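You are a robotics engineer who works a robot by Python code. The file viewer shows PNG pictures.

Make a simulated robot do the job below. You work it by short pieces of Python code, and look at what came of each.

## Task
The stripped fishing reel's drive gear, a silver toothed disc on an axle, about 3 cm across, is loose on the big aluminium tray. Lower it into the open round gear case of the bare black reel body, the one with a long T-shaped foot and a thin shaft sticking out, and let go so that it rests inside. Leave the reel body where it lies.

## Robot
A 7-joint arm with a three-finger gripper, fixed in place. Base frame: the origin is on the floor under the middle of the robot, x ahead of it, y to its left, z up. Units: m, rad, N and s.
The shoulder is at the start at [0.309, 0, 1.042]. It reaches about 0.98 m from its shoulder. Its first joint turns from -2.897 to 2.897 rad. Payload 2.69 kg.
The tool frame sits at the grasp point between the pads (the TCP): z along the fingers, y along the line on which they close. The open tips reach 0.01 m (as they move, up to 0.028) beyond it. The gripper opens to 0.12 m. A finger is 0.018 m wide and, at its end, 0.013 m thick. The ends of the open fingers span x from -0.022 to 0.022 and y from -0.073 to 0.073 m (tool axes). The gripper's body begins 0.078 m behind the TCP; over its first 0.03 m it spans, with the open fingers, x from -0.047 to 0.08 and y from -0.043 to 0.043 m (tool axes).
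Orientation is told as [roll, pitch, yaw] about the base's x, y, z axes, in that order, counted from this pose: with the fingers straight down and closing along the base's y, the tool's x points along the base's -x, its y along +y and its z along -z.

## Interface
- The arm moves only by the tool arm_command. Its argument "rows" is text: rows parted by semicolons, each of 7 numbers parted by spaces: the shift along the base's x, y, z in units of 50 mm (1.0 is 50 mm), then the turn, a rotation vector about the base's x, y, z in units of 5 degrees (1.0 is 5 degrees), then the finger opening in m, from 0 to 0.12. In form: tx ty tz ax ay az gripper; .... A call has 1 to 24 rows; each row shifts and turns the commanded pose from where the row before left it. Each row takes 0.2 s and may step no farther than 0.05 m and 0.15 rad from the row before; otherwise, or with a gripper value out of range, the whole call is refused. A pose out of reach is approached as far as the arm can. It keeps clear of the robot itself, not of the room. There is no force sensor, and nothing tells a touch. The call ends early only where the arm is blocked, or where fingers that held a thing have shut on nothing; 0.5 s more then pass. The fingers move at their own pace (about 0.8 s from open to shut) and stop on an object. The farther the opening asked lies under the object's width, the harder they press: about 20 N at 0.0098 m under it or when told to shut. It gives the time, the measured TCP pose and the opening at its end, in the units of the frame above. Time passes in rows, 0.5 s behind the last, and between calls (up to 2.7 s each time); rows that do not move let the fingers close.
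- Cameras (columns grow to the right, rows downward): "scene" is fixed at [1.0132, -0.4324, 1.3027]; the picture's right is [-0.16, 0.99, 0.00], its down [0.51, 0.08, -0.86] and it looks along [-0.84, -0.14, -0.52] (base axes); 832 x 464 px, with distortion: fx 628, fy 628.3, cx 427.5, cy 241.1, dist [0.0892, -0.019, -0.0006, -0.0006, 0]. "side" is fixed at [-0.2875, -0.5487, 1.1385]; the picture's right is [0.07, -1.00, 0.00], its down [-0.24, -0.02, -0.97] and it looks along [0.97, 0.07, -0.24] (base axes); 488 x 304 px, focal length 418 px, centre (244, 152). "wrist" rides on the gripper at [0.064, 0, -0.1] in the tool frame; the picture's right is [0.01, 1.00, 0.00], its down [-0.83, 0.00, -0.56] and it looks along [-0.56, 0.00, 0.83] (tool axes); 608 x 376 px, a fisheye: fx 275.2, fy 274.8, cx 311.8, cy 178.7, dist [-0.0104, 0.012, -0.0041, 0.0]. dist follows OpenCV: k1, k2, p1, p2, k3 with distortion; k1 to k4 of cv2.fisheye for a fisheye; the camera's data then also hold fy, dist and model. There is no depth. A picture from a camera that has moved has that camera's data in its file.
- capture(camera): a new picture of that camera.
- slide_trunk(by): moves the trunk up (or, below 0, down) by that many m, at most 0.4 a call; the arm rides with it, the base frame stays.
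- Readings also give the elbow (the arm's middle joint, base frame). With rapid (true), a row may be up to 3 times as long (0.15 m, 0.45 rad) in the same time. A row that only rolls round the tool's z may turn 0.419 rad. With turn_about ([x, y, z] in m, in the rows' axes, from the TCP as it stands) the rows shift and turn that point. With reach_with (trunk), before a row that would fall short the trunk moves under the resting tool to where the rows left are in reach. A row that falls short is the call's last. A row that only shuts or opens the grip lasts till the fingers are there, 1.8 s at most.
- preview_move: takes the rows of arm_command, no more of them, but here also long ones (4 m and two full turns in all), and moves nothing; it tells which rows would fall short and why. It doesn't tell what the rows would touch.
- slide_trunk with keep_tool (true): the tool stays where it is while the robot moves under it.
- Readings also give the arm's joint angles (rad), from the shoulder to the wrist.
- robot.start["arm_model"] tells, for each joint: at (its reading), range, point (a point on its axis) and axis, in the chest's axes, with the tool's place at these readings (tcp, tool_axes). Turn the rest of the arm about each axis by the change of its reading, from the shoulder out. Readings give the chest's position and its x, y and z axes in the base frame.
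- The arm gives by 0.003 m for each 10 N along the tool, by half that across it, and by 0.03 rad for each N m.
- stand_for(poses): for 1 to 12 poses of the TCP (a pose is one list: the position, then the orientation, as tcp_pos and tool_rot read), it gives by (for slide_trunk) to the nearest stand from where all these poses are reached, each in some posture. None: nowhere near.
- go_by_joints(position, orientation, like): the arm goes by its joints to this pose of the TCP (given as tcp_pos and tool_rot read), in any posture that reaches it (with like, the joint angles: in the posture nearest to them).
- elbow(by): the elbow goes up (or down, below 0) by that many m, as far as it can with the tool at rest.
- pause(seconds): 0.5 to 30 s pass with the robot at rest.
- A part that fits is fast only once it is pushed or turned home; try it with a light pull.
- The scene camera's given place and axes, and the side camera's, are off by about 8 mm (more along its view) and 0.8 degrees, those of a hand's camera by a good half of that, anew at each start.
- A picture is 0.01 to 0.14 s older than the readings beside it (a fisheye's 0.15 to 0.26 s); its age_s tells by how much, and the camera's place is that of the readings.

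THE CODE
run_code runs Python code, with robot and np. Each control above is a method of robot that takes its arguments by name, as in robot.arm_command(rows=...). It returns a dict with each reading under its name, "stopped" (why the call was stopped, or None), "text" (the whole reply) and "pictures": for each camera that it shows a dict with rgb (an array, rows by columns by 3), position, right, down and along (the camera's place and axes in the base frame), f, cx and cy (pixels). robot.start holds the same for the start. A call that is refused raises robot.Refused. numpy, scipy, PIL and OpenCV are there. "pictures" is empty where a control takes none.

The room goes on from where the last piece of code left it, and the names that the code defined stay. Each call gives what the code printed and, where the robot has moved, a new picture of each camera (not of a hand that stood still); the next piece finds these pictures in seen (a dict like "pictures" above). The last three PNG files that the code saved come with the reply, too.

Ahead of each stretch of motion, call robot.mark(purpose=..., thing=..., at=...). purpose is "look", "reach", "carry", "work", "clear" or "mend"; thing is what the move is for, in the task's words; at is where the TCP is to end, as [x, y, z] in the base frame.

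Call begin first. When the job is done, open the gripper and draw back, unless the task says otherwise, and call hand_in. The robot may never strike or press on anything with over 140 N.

Request:
begin()

```text
The code runs in /workdir/runs/start0.
time_s: 0.0
tcp_pos: [0.2226, -0.3732, 1.0736]
tool_rot: [0.0, 0.0, 0.001]
opening: 0.1199
joint angles: [1.403, 0.045, -0.412, 1.995, 0.021, 1.105, -1.824]
elbow: [0.3018, -0.0546, 1.4316]
trunk travel left (down, up): [-0.338, 0.248]
chest position: [0.3087, -0.0007, 1.0398]
chest axes: [[1.0, 0.0002, -0.0006], [-0.0002, 1.0, 0.0004], [0.0006, -0.0004, 1.0]]
at 0 s; pictures: scene, wrist, side
```

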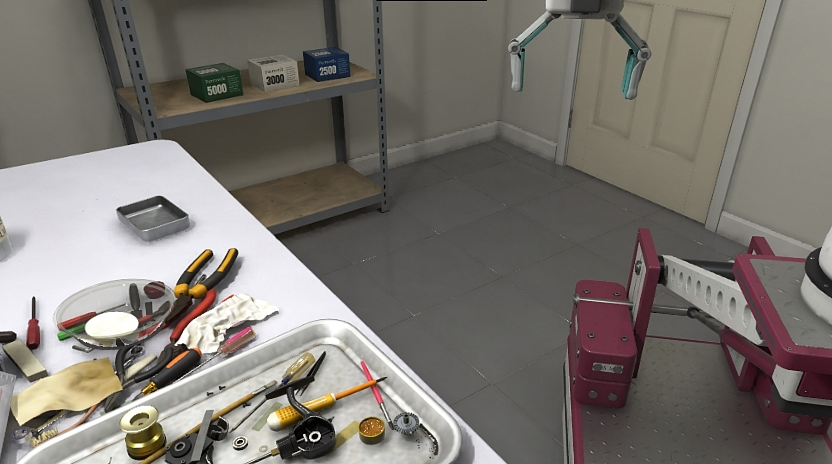

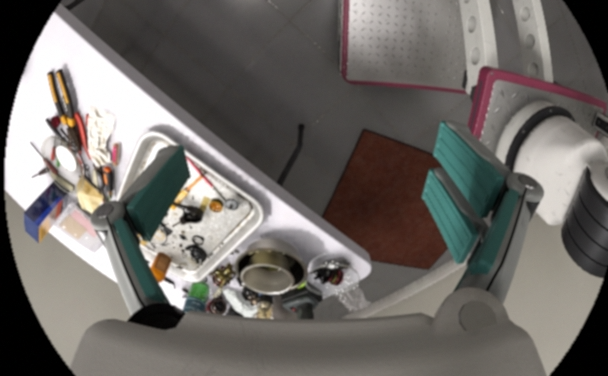

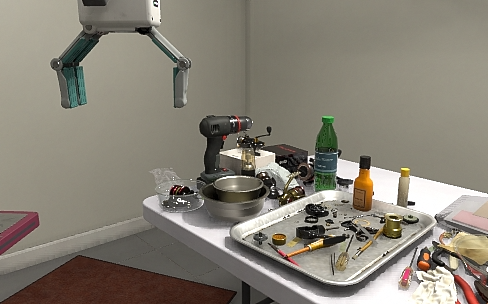

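```python
from PIL import Image
import cv2
print(robot.start.keys())
for k,v in robot.start.items():
    if k not in('pictures',): print(k,v)
P=robot.start['pictures']
for k,v in P.items():
    print(k,{a:b for a,b in v.items() if a!='rgb'})
def crop(p,box,s,name):
    im=Image.fromarray(p['rgb'] if isinstance(p,dict) else p).crop(box)
    im=im.resize((int(im.width*s),int(im.height*s)),Image.BICUBIC); im.save(name)
crop(P['scene'],(220,330,480,464),5,'a.png')
crop(P['side'],(225,180,445,295),6,'b.png')
crop(P['wrist'],(110,120,290,290),6,'c.png')
```

```text
dict_keys(['stopped', 'text', 'time_s', 'tcp_pos', 'tool_rot', 'opening', 'joint angles', 'elbow', 'trunk travel left (down, up)', 'chest position', 'chest axes', 'pictures', 'arm_model'])
stopped None
text time_s: 0.0
tcp_pos: [0.2226, -0.3732, 1.0736]
tool_rot: [0.0, 0.0, 0.001]
opening: 0.1199
joint angles: [1.403, 0.045, -0.412, 1.995, 0.021, 1.105, -1.824]
elbow: [0.3018, -0.0546, 1.4316]
trunk travel left (down, up): [-0.338, 0.248]
chest position: [0.3087, -0.0007, 1.0398]
chest axes: [[1.0, 0.0002, -0.0006], [-0.0002, 1.0, 0.0004], [0.0006, -0.0004, 1.0]]
time_s 0.0
tcp_pos [0.2226, -0.3732, 1.0736]
tool_rot [0.0, 0.0, 0.001]
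opening 0.1199
joint angles [1.403, 0.045, -0.412, 1.995, 0.021, 1.105, -1.824]
elbow [0.3018, -0.0546, 1.4316]
trunk travel left (down, up) [-0.338, 0.248]
chest position [0.3087, -0.0007, 1.0398]
chest axes [[1.0, 0.0002, -0.0006], [-0.0002, 1.0, 0.0004], [0.0006, -0.0004, 1.0]]
arm_model {'at': [1.40342, 0.04573, -0.41155, 1.99439, 0.02042, 1.10532, -1.82404], 'range': [[-2.86234, 2.86234], [-1.46608, 2.05949], [-2.56563, 2.56563], [0.03491, 2.56563], [-2.86234, 2.86234], [-2.00713, 2.00713], [-3.00197, 3.00197]], 'point': [[-0.0006, 0.0003, -0.1564], [-0.0007, 0.0004, 0.0014], [0.0001, -0.0049, 0.119], [-0.0073, -0.0545, 0.3916], [-0.0357, -0.1677, 0.3761], [-0.0885, -0.3724, 0.27], [-0.0885, -0.3724, 0.2]], 'axis': [[0.0006, -0.0004, -1.0], [0.986, 0.1666, 0.0006], [0.007, -0.0446, 0.999], [0.9703, -0.2414, -0.0175], [-0.2234, -0.8653, -0.4486], [0.9682, -0.2503, 0.0007], [0.0007, -0.0003, -1.0]], 'slides': [False, False, False, False, False, False, False], 'tcp': [-0.0884, -0.3725, 0.0346], 'tool_axes': [[-1.0, -0.0003, -0.0007], [-0.0003, 1.0, -0.0003], [0.0007, -0.0003, -1.0]]}
scene {'position': array([ 1.0132, -0.4324,  1.3027]), 'right': array([-0.158 ,  0.9874,  0.    ]), 'down': array([ 0.5115,  0.0819, -0.8553]), 'along': array([-0.8446, -0.1351, -0.5181]), 'f': 628.0, 'cx': 427.5, 'cy': 241.1, 'fy': 628.3, 'dist': array([ 0.0892, -0.019 , -0.0006, -0.0006,  0.    ]), 'model': 'radial', 'age_s': 0.05}
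wrist {'position': array([ 0.1566, -0.3744,  1.1732]), 'right': array([-5.9e-03,  1.0e+00, -5.0e-04]), 'down': array([0.832 , 0.0052, 0.5547]), 'along': array([ 0.5547,  0.0028, -0.8321]), 'f': 275.2, 'cx': 311.8, 'cy': 178.7, 'fy': 274.8, 'dist': array([-0.0104,  0.012 , -0.0041,  0.    ]), 'model': 'fisheye', 'age_s': 0.24}
side {'position': array([-0.2875, -0.5487,  1.1385]), 'right': array([ 0.0691, -0.9976,  0.    ]), 'down': array([-0.2402, -0.0166, -0.9706]), 'along': array([ 0.9683,  0.067 , -0.2408]), 'f': 417.6, 'cx': 244.0, 'cy': 152.0, 'age_s': 0.041}
at 0 s; pictures: a.png, b.png, c.png
```

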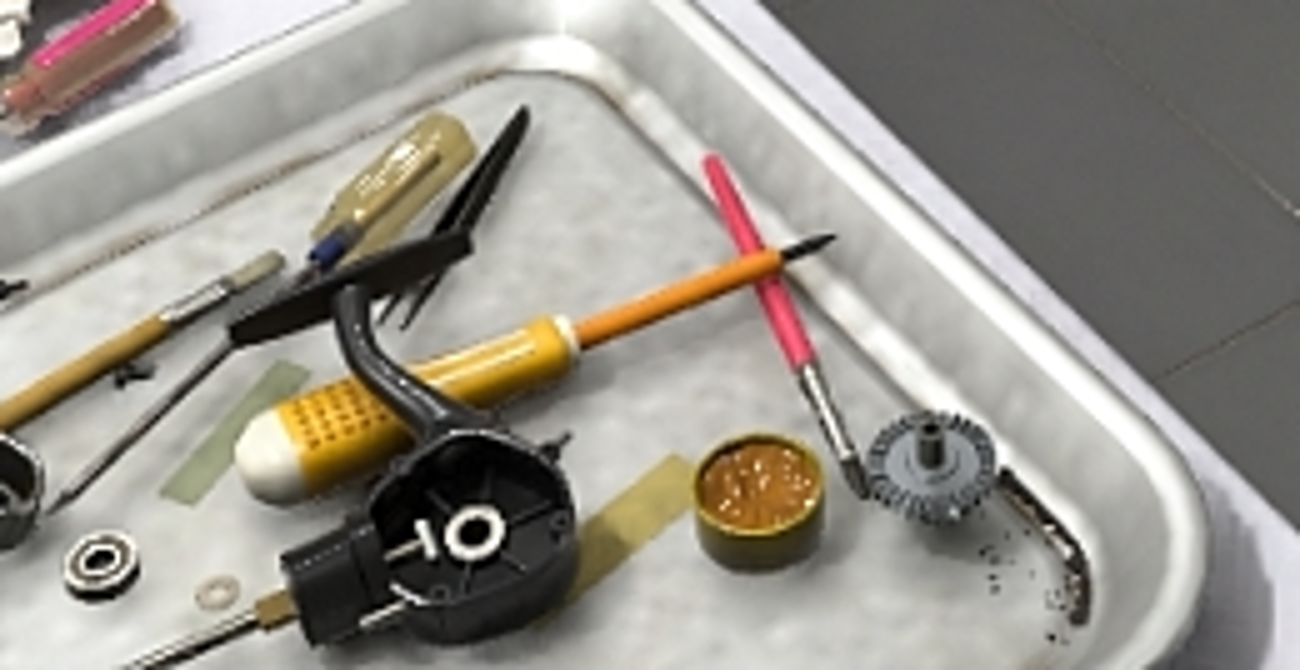

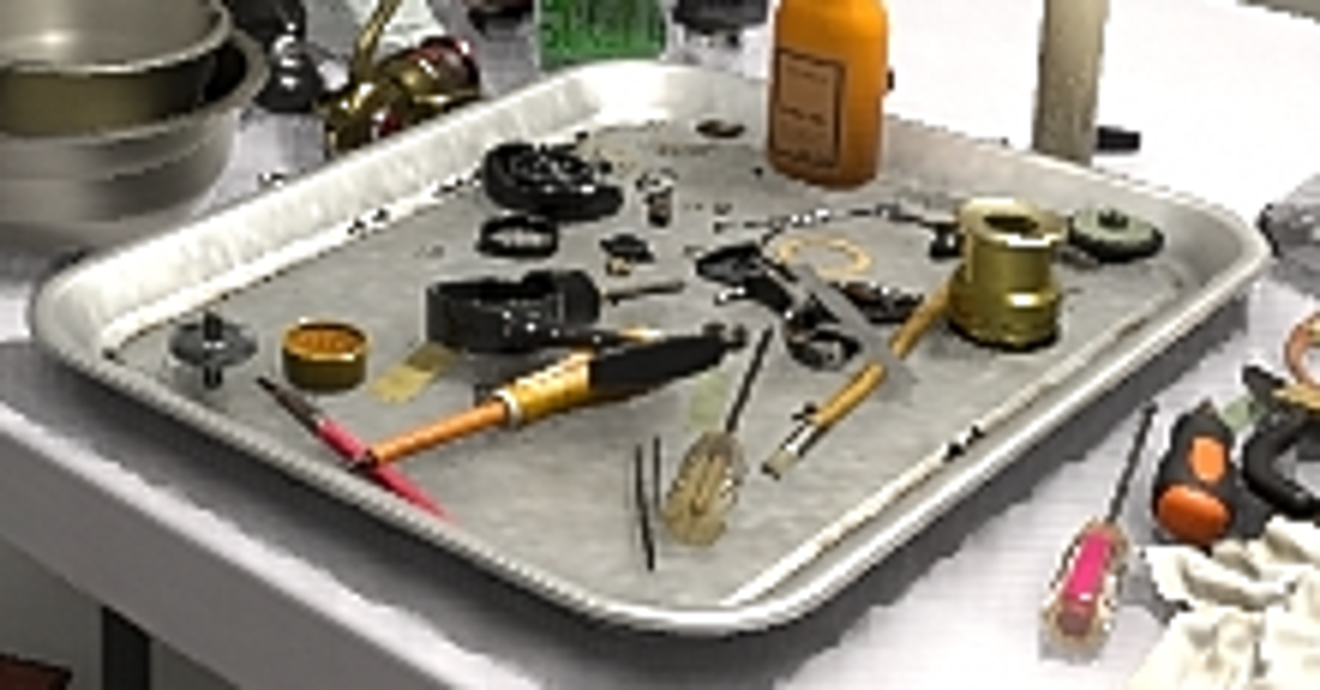

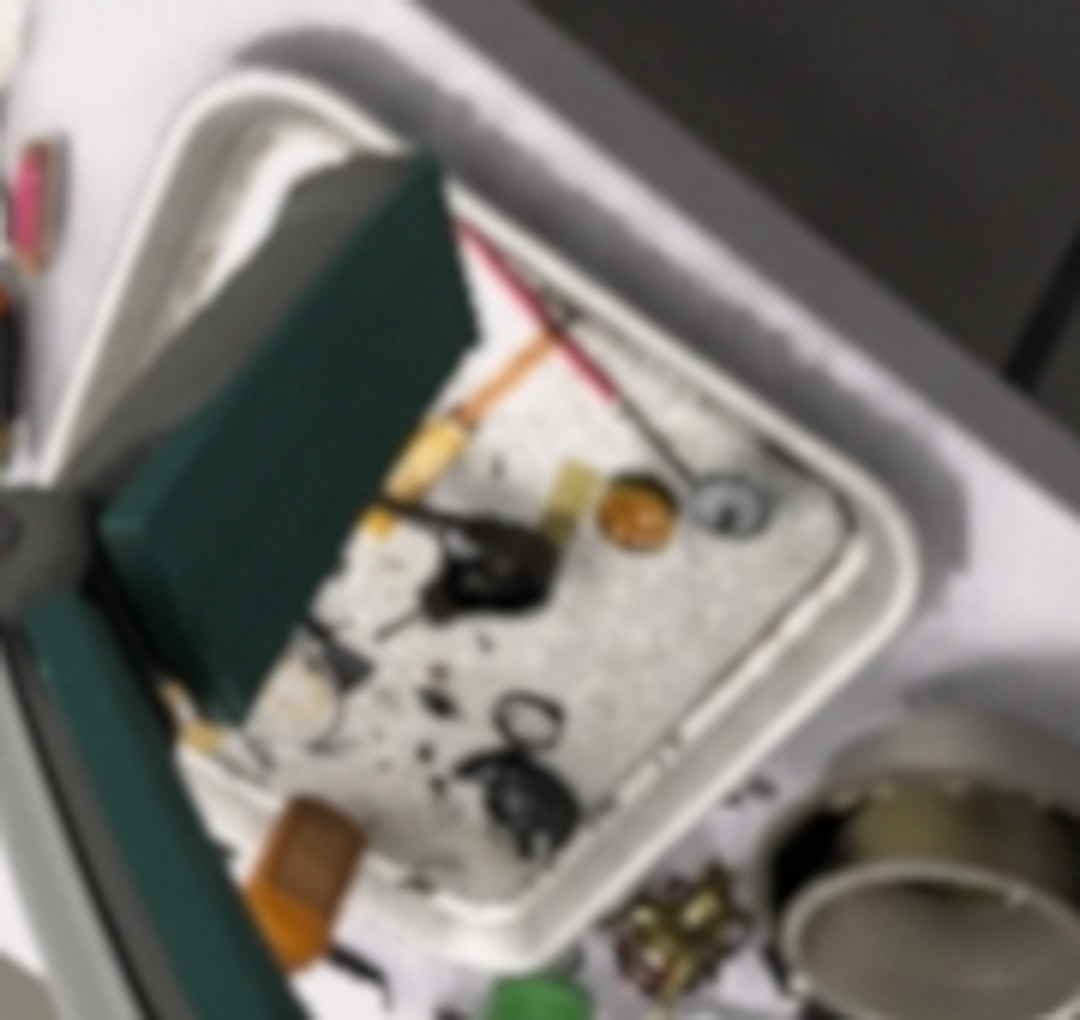

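```python
def ray(p,u,v):
    K=np.array([[p['f'],0,p['cx']],[0,p.get('fy',p['f']),p['cy']],[0,0,1.]])
    pt=np.array([[[u,v]]],float)
    if p.get('model')=='fisheye': n=cv2.fisheye.undistortPoints(pt,K,np.array(p['dist'],float))[0,0]
    elif 'dist' in p: n=cv2.undistortPoints(pt,K,np.array(p['dist'],float))[0,0]
    else: n=np.array([(u-p['cx'])/p['f'],(v-p['cy'])/p['f']])
    d=n[0]*np.array(p['right'])+n[1]*np.array(p['down'])+np.array(p['along'])
    return np.array(p['position'],float),d/np.linalg.norm(d)
def proj(p,X):
    X=np.atleast_2d(X).astype(float)-p['position']
    c=np.stack([X@p['right'],X@p['down'],X@p['along']],1)
    K=np.array([[p['f'],0,p['cx']],[0,p.get('fy',p['f']),p['cy']],[0,0,1.]])
    z=np.zeros(3)
    if p.get('model')=='fisheye': o=cv2.fisheye.projectPoints(c[:,None,:],z,z,K,np.array(p['dist'],float))[0]
    else: o=cv2.projectPoints(c,z,z,K,np.array(p.get('dist',np.zeros(5)),float))[0]
    return o.reshape(-1,2)
def tri(rs):
    A=np.zeros((3,3));b=np.zeros(3)
    for o,d in rs:
        M=np.eye(3)-np.outer(d,d);A+=M;b+=M@o
    X=np.linalg.solve(A,b)
    return X,[float(np.linalg.norm(np.cross(X-o,d))) for o,d in rs]
def onz(p,u,v,z):
    o,d=ray(p,u,v);return o+d*(z-o[2])/d[2]
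np.set_printoptions(precision=4,suppress=True)
def S(x,y):return ray(P['scene'],220+x/5-.5,330+y/5-.5)
def D(x,y):return ray(P['side'],225+x/6-.5,180+y/6-.5)
def W(x,y):return ray(P['wrist'],110+x/6-.5,120+y/6-.5)
pts={'gear disc':((931,468),(212,343),(728,508)),
'gear top':((931,428),(212,316),None),
'tin':((760,482),(325,340),(637,517)),
'case':((472,520),(495,292),(495,568)),
'sd tip':((833,238),(345,467),(580,312)),
'sd orange end':((780,260),(370,456),(548,342)),
'pink end':((712,157),(447,518),(460,222)),
'sd collar':((570,337),(508,408),(462,420)),
}
for k,(a,b,c) in pts.items():
    print(k,tri([S(*a),D(*b)]), tri([S(*a),D(*b),W(*c)]) if c else '')
crop(P['scene'],(370,395,440,455),14,'a.png')
crop(P['side'],(245,220,295,255),20,'b.png')
crop(P['scene'],(255,390,355,464),12,'c.png')
```

```text
gear disc (array([ 0.5188, -0.5312,  0.7567]), [0.005114176842201652, 0.005114176842201891]) (array([ 0.5093, -0.534 ,  0.7529]), [0.005731246927152655, 0.010289913269249846, 0.008428694361427229])
gear top (array([ 0.5173, -0.5312,  0.7676]), [0.005194007449784354, 0.005194007449784323]) 
tin (array([ 0.5277, -0.5697,  0.7551]), [0.004190718501280806, 0.00419071850128054]) (array([ 0.5177, -0.5718,  0.7506]), [0.005734430809539444, 0.00986674406436302, 0.00864932648769063])
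case (array([ 0.5546, -0.629 ,  0.763 ]), [0.002486267378501237, 0.0024862673785013027]) (array([ 0.5422, -0.6319,  0.7569]), [0.005969825679707498, 0.011505056272944266, 0.011192418700000041])
sd tip (array([ 0.4441, -0.5733,  0.7503]), [0.0023025504042082628, 0.00230255040420801]) (array([ 0.434 , -0.5754,  0.7472]), [0.005005372886048738, 0.008374394909740885, 0.00797763123998783])
sd orange end (array([ 0.4536, -0.5831,  0.7499]), [0.003869187713418516, 0.00386918771341886]) (array([ 0.444 , -0.5863,  0.7477]), [0.0052746658540979265, 0.009118699661458389, 0.008315418043083656])
pink end (array([ 0.4191, -0.6075,  0.7485]), [0.005613528575870755, 0.005613528575870467]) (array([ 0.4044, -0.6107,  0.7451]), [0.008494134151457226, 0.012827296036534899, 0.011477157587455638])
sd collar (array([ 0.4875, -0.6282,  0.7511]), [0.0020864327900380762, 0.002086432790037678]) (array([ 0.4779, -0.6305,  0.7477]), [0.004713076195603608, 0.008310890523442138, 0.008067050000011754])
at 0 s; pictures: a.png, b.png, c.png
```

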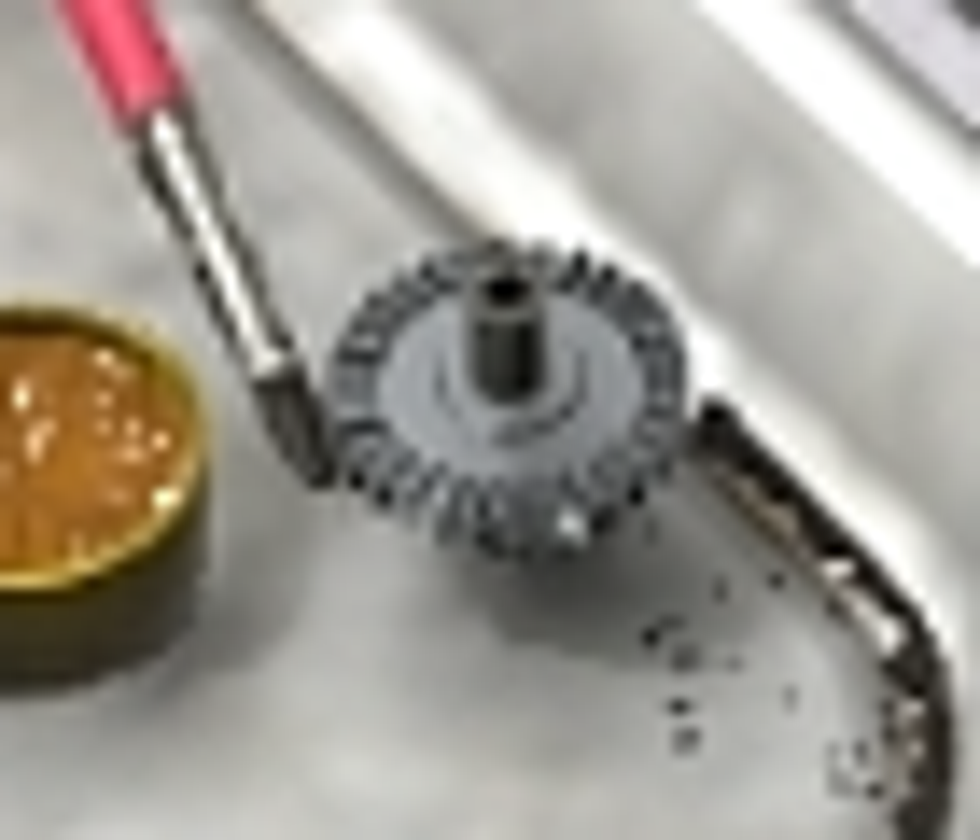

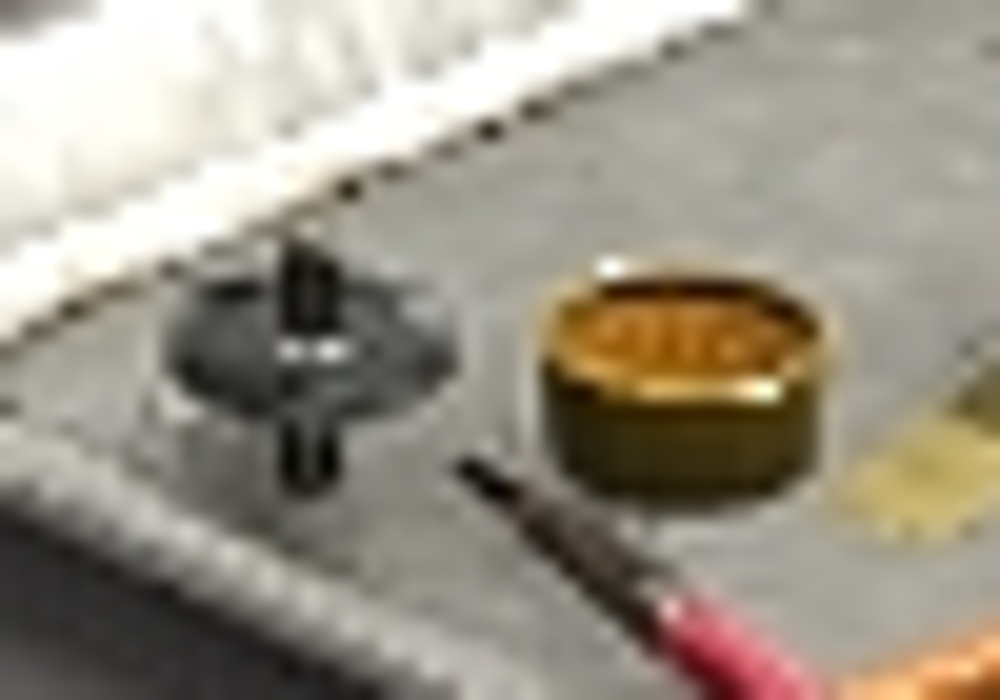

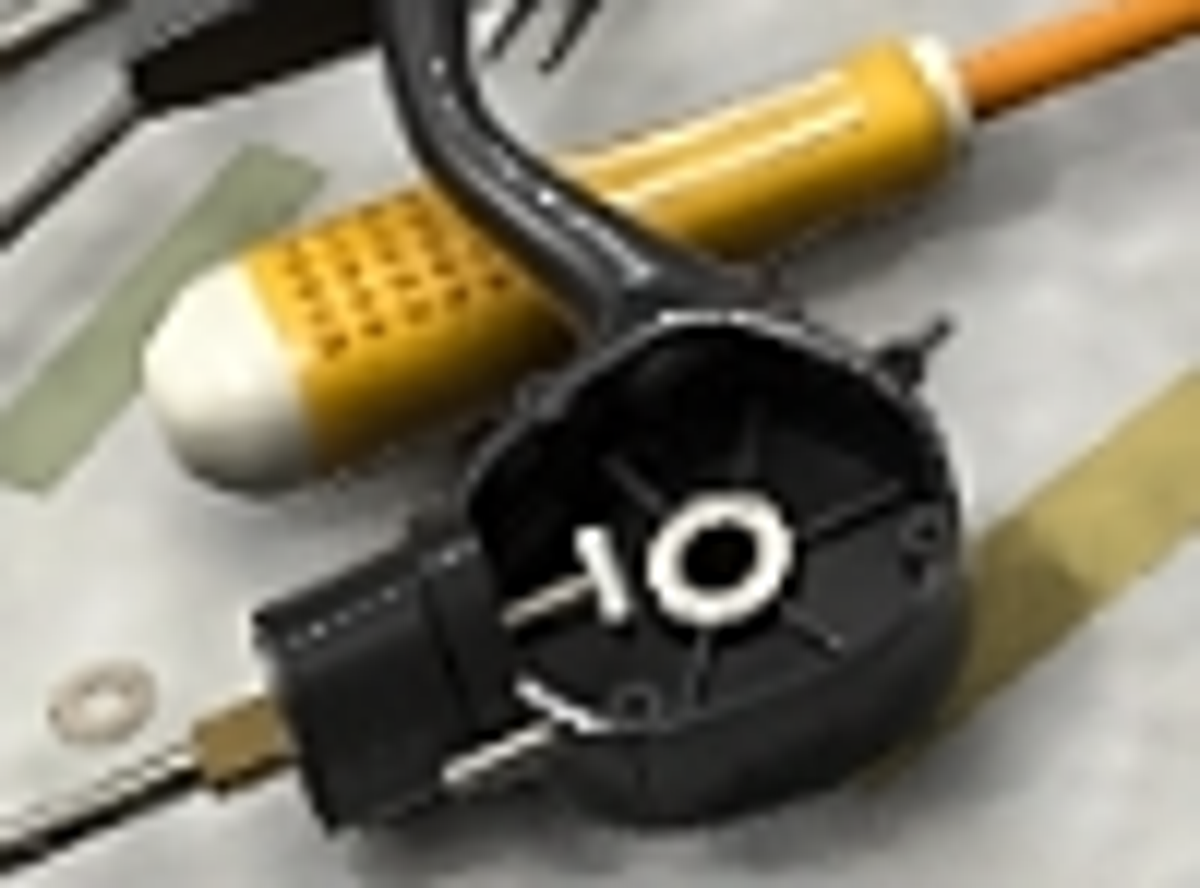

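```python
crop(P['scene'],(495,0,665,110),7,'a.png')
crop(P['side'],(40,10,200,120),8,'b.png')
crop(P['wrist'],(380,100,560,330),5,'c.png')
print(proj(P['side'],[[0.2226,-0.3732+s*0.06,1.0736-0.01] for s in(-1,1)]))
print(proj(P['scene'],[[0.2226,-0.3732+s*0.06,1.0736-0.01] for s in(-1,1)]))
print(proj(P['wrist'],[[0.2226+x,-0.3732+0.06,1.0736-0.01] for x in(-.022,-.004,.004,.022)]))
print(proj(P['wrist'],[[0.2226+x,-0.3732-0.06,1.0736-0.01] for x in(-.009,.009)]))
```

```text
[[179.7375 110.4208]
 [ 85.9893 109.478 ]]
[[526.6957  81.1404]
 [626.5641  84.9197]]
[[443.4804 127.2452]
 [435.5081 160.6586]
 [431.903  174.2908]
 [423.8841 202.1751]]
[[188.8955 150.29  ]
 [196.4664 181.2278]]
at 0 s; pictures: a.png, b.png, c.png
```

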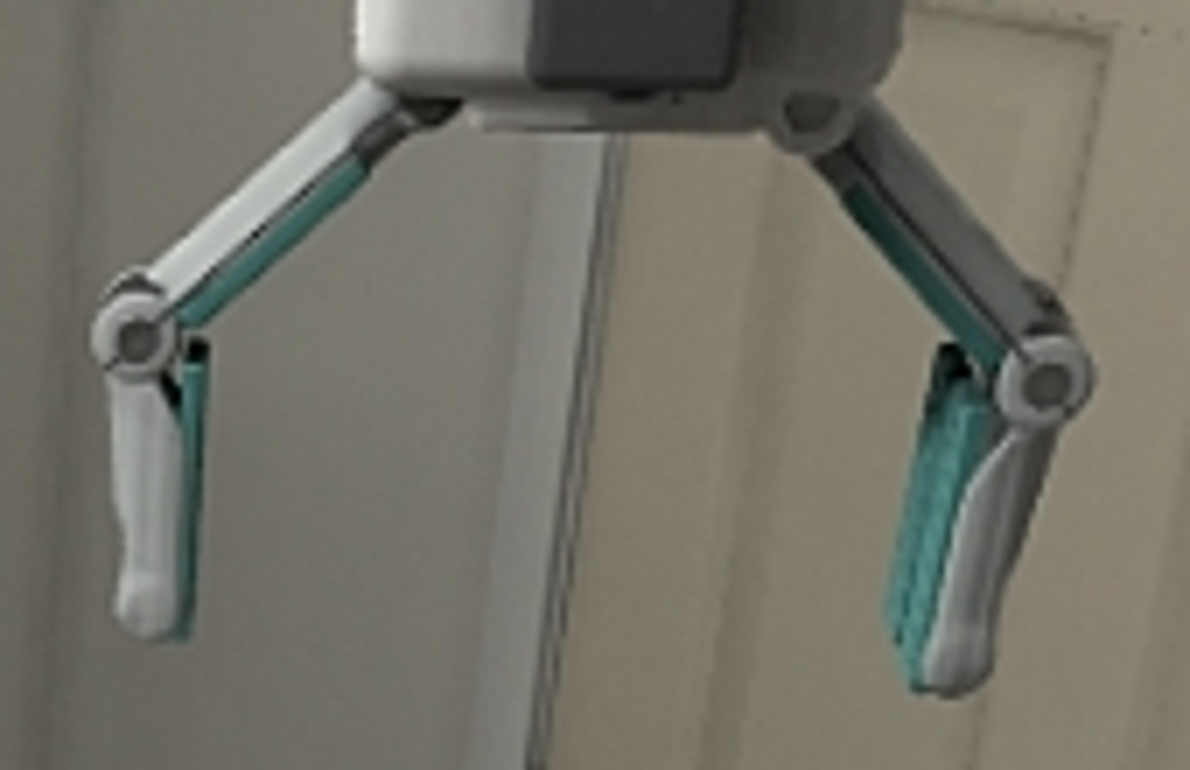

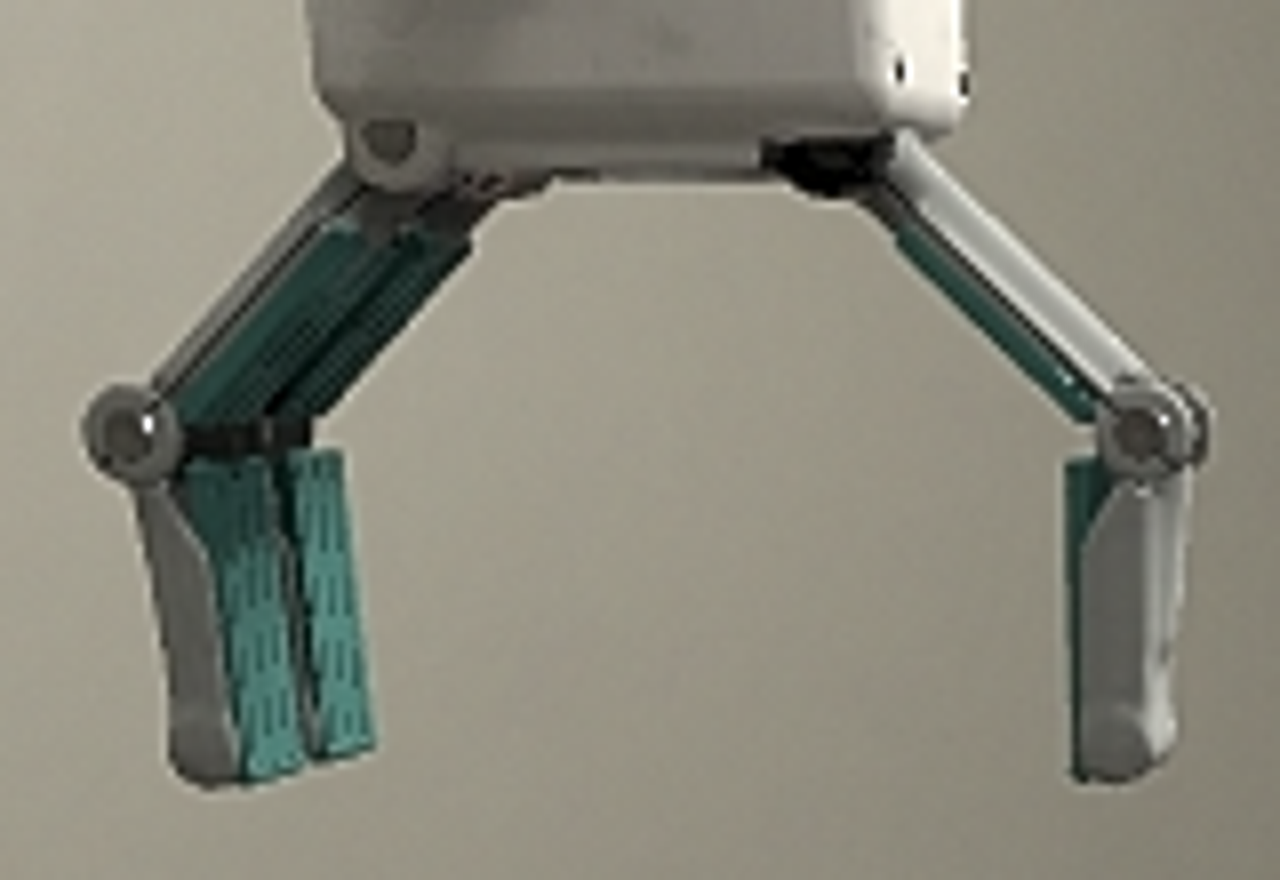

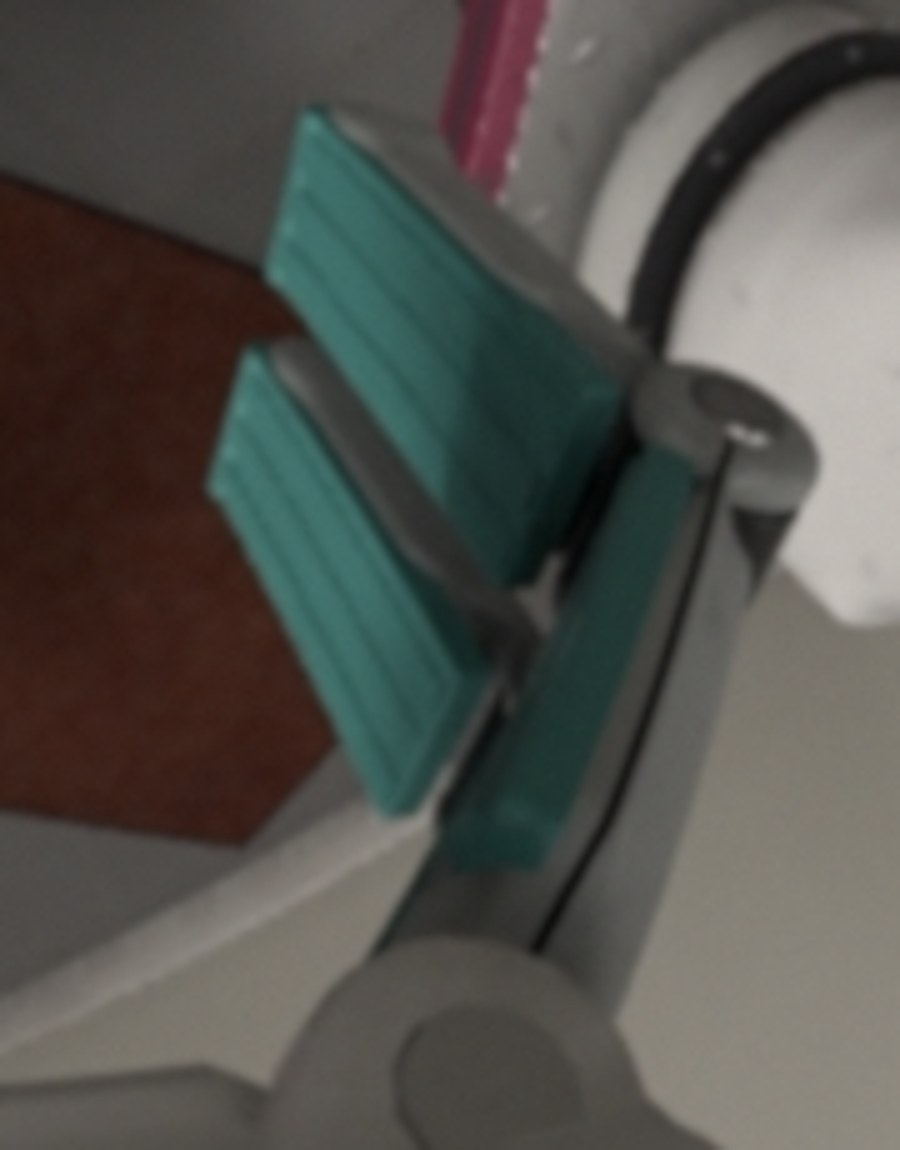

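```python
from scipy.spatial.transform import Rotation as Rot
def topview(p,z,x0,x1,y0,y1,res=0.0002):
    xs=np.arange(x0,x1,res);ys=np.arange(y0,y1,res)
    X,Y=np.meshgrid(xs,ys,indexing='ij')
    uv=proj(p,np.stack([X.ravel(),Y.ravel(),np.full(X.size,z)],1)).reshape(X.shape+(2,)).astype(np.float32)
    return cv2.remap(p['rgb'],uv[...,0],uv[...,1],cv2.INTER_CUBIC)
x0,x1,y0,y1=0.43,0.62,-0.72,-0.45
im=topview(P['scene'],0.755,x0,x1,y0,y1)
g=onz(P['scene'],370+510/14-.5,395+385/14-.5,0.755);c=onz(P['scene'],255+712/12-.5,390+522/12-.5,0.755)
print(g,c)
def drawf(im,c,yaw,op,x0,y0,res=0.0002):
    R=Rot.from_euler('z',yaw).as_matrix()@np.diag([-1,1,-1])
    for xa,xb,ya,yb in[(-.009,.009,-op/2,-op/2-.013),(.004,.022,op/2,op/2+.013),(-.004,-.022,op/2,op/2+.013)]:
        q=np.array([c+R@[x,y,0] for x,y in[(xa,ya),(xb,ya),(xb,yb),(xa,yb)]])
        cv2.polylines(im,[np.stack([(q[:,1]-y0)/res,(q[:,0]-x0)/res],1).astype(np.int32)],True,(0,255,0),1)
drawf(im,g,np.radians(-48),0.042,x0,y0);drawf(im,c,np.radians(-48),0.03,x0,y0)
Image.fromarray(im).save('a.png')
d=np.array([0.513,-0.533,0.88])-robot.start['tcp_pos']
print(robot.preview_move(rows=f"{d[0]/.05} {d[1]/.05} {d[2]/.05} 0 0 -9.6 0.045; 0 0 -2.1 0 0 0 0.045; 0 0 1 0 0 0 0.045; 0.7 -2 0 0 0 0 0.045; 0 0 -1 0 0 0 0.045")['text'])
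```

```text
[ 0.5156 -0.5367  0.755 ] [ 0.5466 -0.6349  0.755 ]
every row is in reach
at 0 s; pictures: scene, wrist, side, a.png
```

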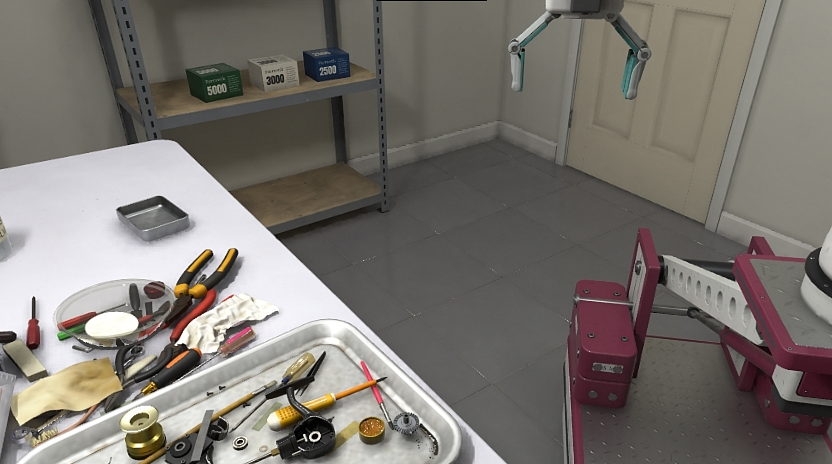

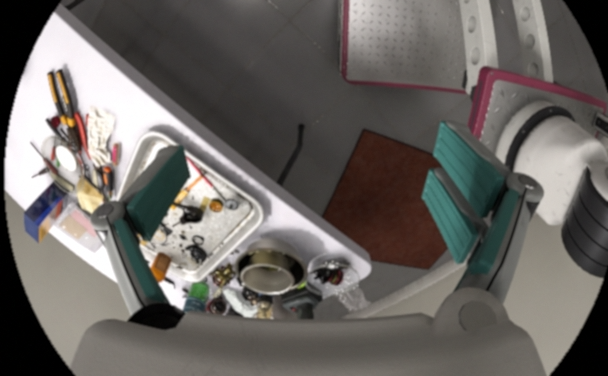

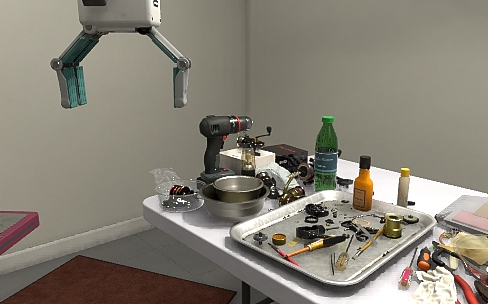

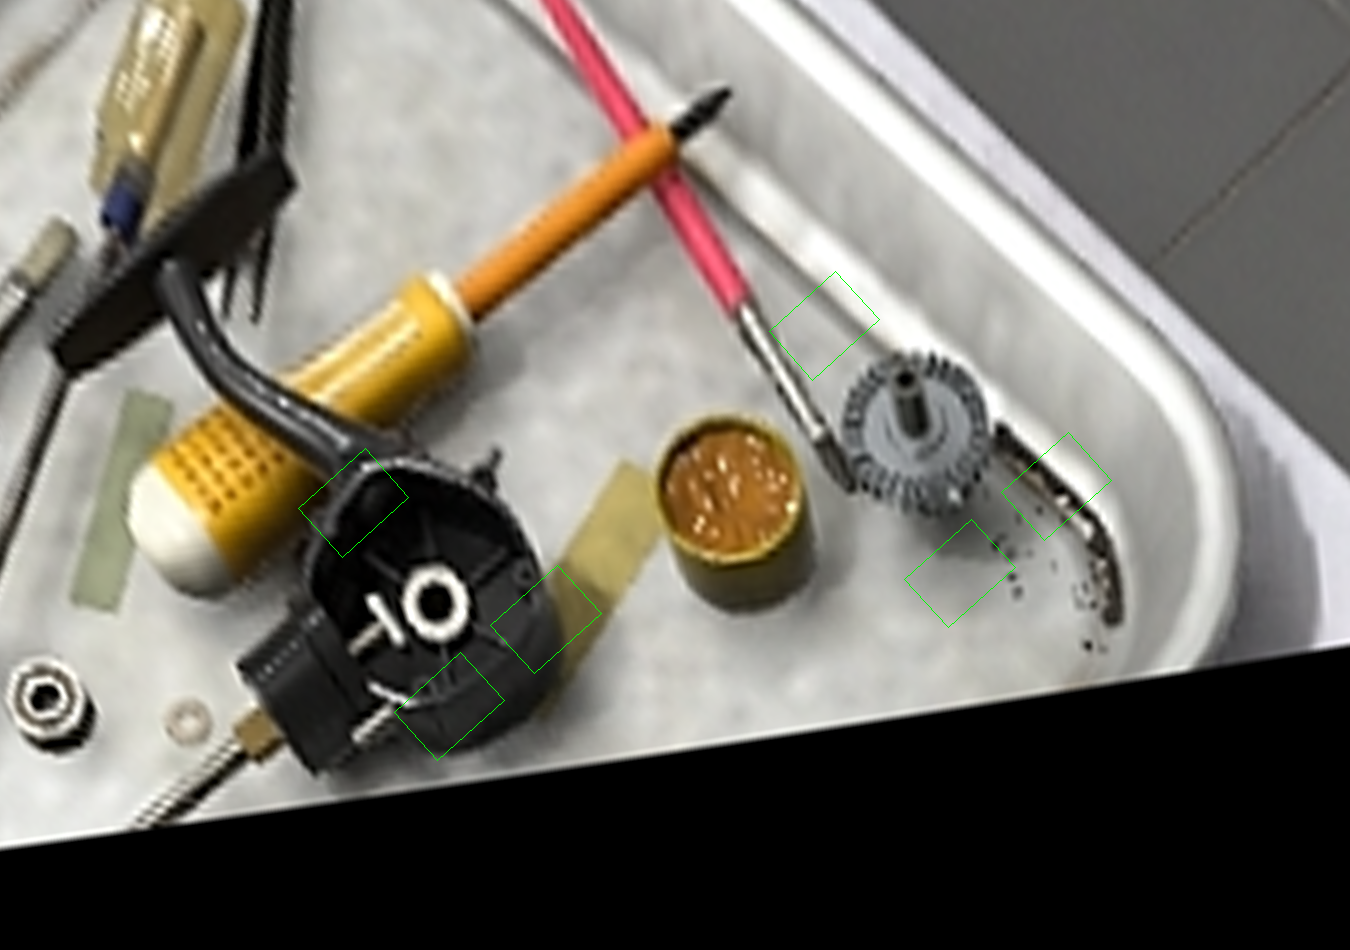

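```python
cmd=np.array(robot.start['tcp_pos'],float); cyaw=0.0; cop=0.12
LOG=[(robot.start,robot.start['pictures'])]
def go(target,n,yaw=None,op=None,via=None,tail=0,ease=True):
    global cmd,cyaw,cop
    target=np.array(target,float); yaw=cyaw if yaw is None else yaw; op=cop if op is None else op
    t=np.linspace(0,1,n+1); s=(0.6*(1-np.cos(np.pi*t))/2+0.4*t) if ease else t
    C=[cmd]+([] if via is None else [np.array(v,float) for v in via])+[target]
    from math import comb
    m=len(C)-1
    tt=np.linspace(0,1,400)
    B=sum(comb(m,i)*((1-tt)**(m-i)*tt**i)[:,None]*C[i] for i in range(m+1))
    L=np.r_[0,np.cumsum(np.linalg.norm(np.diff(B,axis=0),axis=1))]+tt*1e-9
    Q=np.stack([np.interp(s*L[-1],L,B[:,k]) for k in range(3)],1)
    rows=[]
    for i in range(n):
        d=(Q[i+1]-Q[i])/.05
        rows.append(f"{d[0]:.5f} {d[1]:.5f} {d[2]:.5f} 0 0 {(yaw-cyaw)*(s[i+1]-s[i])/5:.5f} {cop+(op-cop)*s[i+1]:.4f}")
    rows+= [f"0 0 0 0 0 0 {op:.4f}"]*tail
    r=robot.arm_command(rows='; '.join(rows))
    cmd=target;cyaw=yaw;cop=op
    print(r['text']); return r
robot.mark(purpose="reach",thing="drive gear",at=[0.513,-0.534,0.78])
r=go([0.513,-0.534,0.87],12,yaw=-46,op=0.05,via=[[0.48,-0.516,1.02]])
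```

```text
time_s: 3.6
tcp_pos: [0.5116, -0.5328, 0.8694]
tool_rot: [0.004, 0.001, -0.807]
opening: 0.0501
joint angles: [1.004, 0.735, -0.304, 1.595, 0.271, 0.853, -0.607]
elbow: [0.4541, -0.2505, 1.3074]
joints allow a turn about the tool's z of: [4.189, -3.316]
trunk travel left (down, up): [-0.338, 0.248]
chest position: [0.3112, 0.0001, 1.0408]
chest axes: [[1.0, 0.0, -0.0009], [0.0, 1.0, 0.0008], [0.0009, -0.0008, 1.0]]
at 4 s; pictures: scene, wrist, side
```

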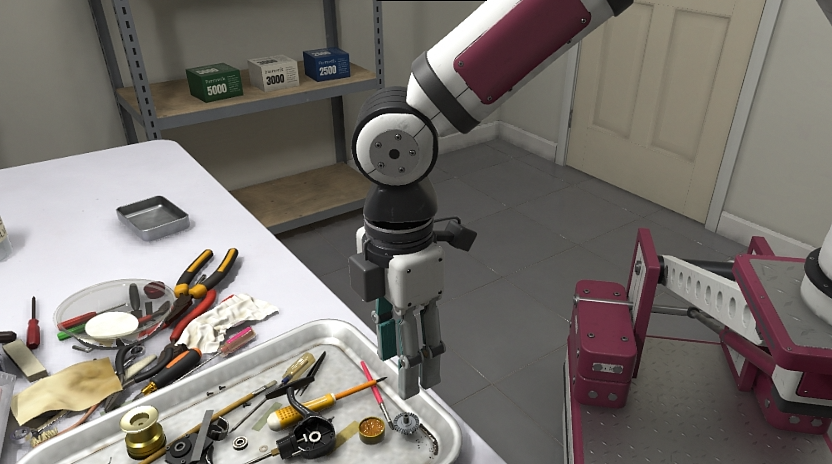

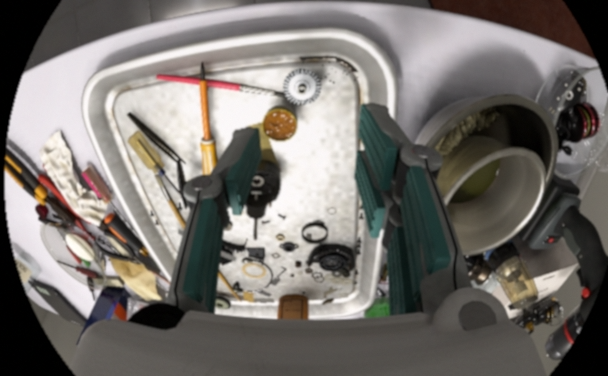

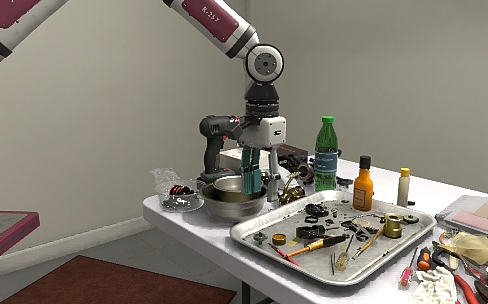

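```python
def snap():
    out={};
    for c in('wrist','scene','side'):
        q=robot.capture(camera=c); out[c]=q['pictures'][c]
    return q,out
q,P1=snap(); print(q['text'], q.keys())
r1=r
print({a:b for a,b in P1['wrist'].items() if a!='rgb'})
print({a:b for a,b in seen['wrist'].items() if a!='rgb'})
crop(P1['wrist'],(190,50,410,250),6,'a.png')
crop(P1['scene'],(350,290,470,450),7,'b.png')
crop(P1['side'],(225,130,315,255),9,'c.png')
```

```text
taken dict_keys(['stopped', 'text', 'taken', 'pictures'])
{'position': array([ 0.4665, -0.4887,  0.97  ]), 'right': array([0.7179, 0.6961, 0.0008]), 'down': array([ 0.5791, -0.5978,  0.5543]), 'along': array([ 0.3863, -0.3976, -0.8323]), 'f': 275.2, 'cx': 311.8, 'cy': 178.7, 'fy': 274.8, 'dist': array([-0.0104,  0.012 , -0.0041,  0.    ]), 'model': 'fisheye', 'age_s': 0.23}
{'position': array([ 0.4665, -0.4887,  0.97  ]), 'right': array([0.7179, 0.6961, 0.0008]), 'down': array([ 0.5791, -0.5978,  0.5543]), 'along': array([ 0.3863, -0.3976, -0.8323]), 'f': 275.2, 'cx': 311.8, 'cy': 178.7, 'fy': 274.8, 'dist': array([-0.0104,  0.012 , -0.0041,  0.    ]), 'model': 'fisheye', 'age_s': 0.23}
at 4 s; pictures: a.png, b.png, c.png
```

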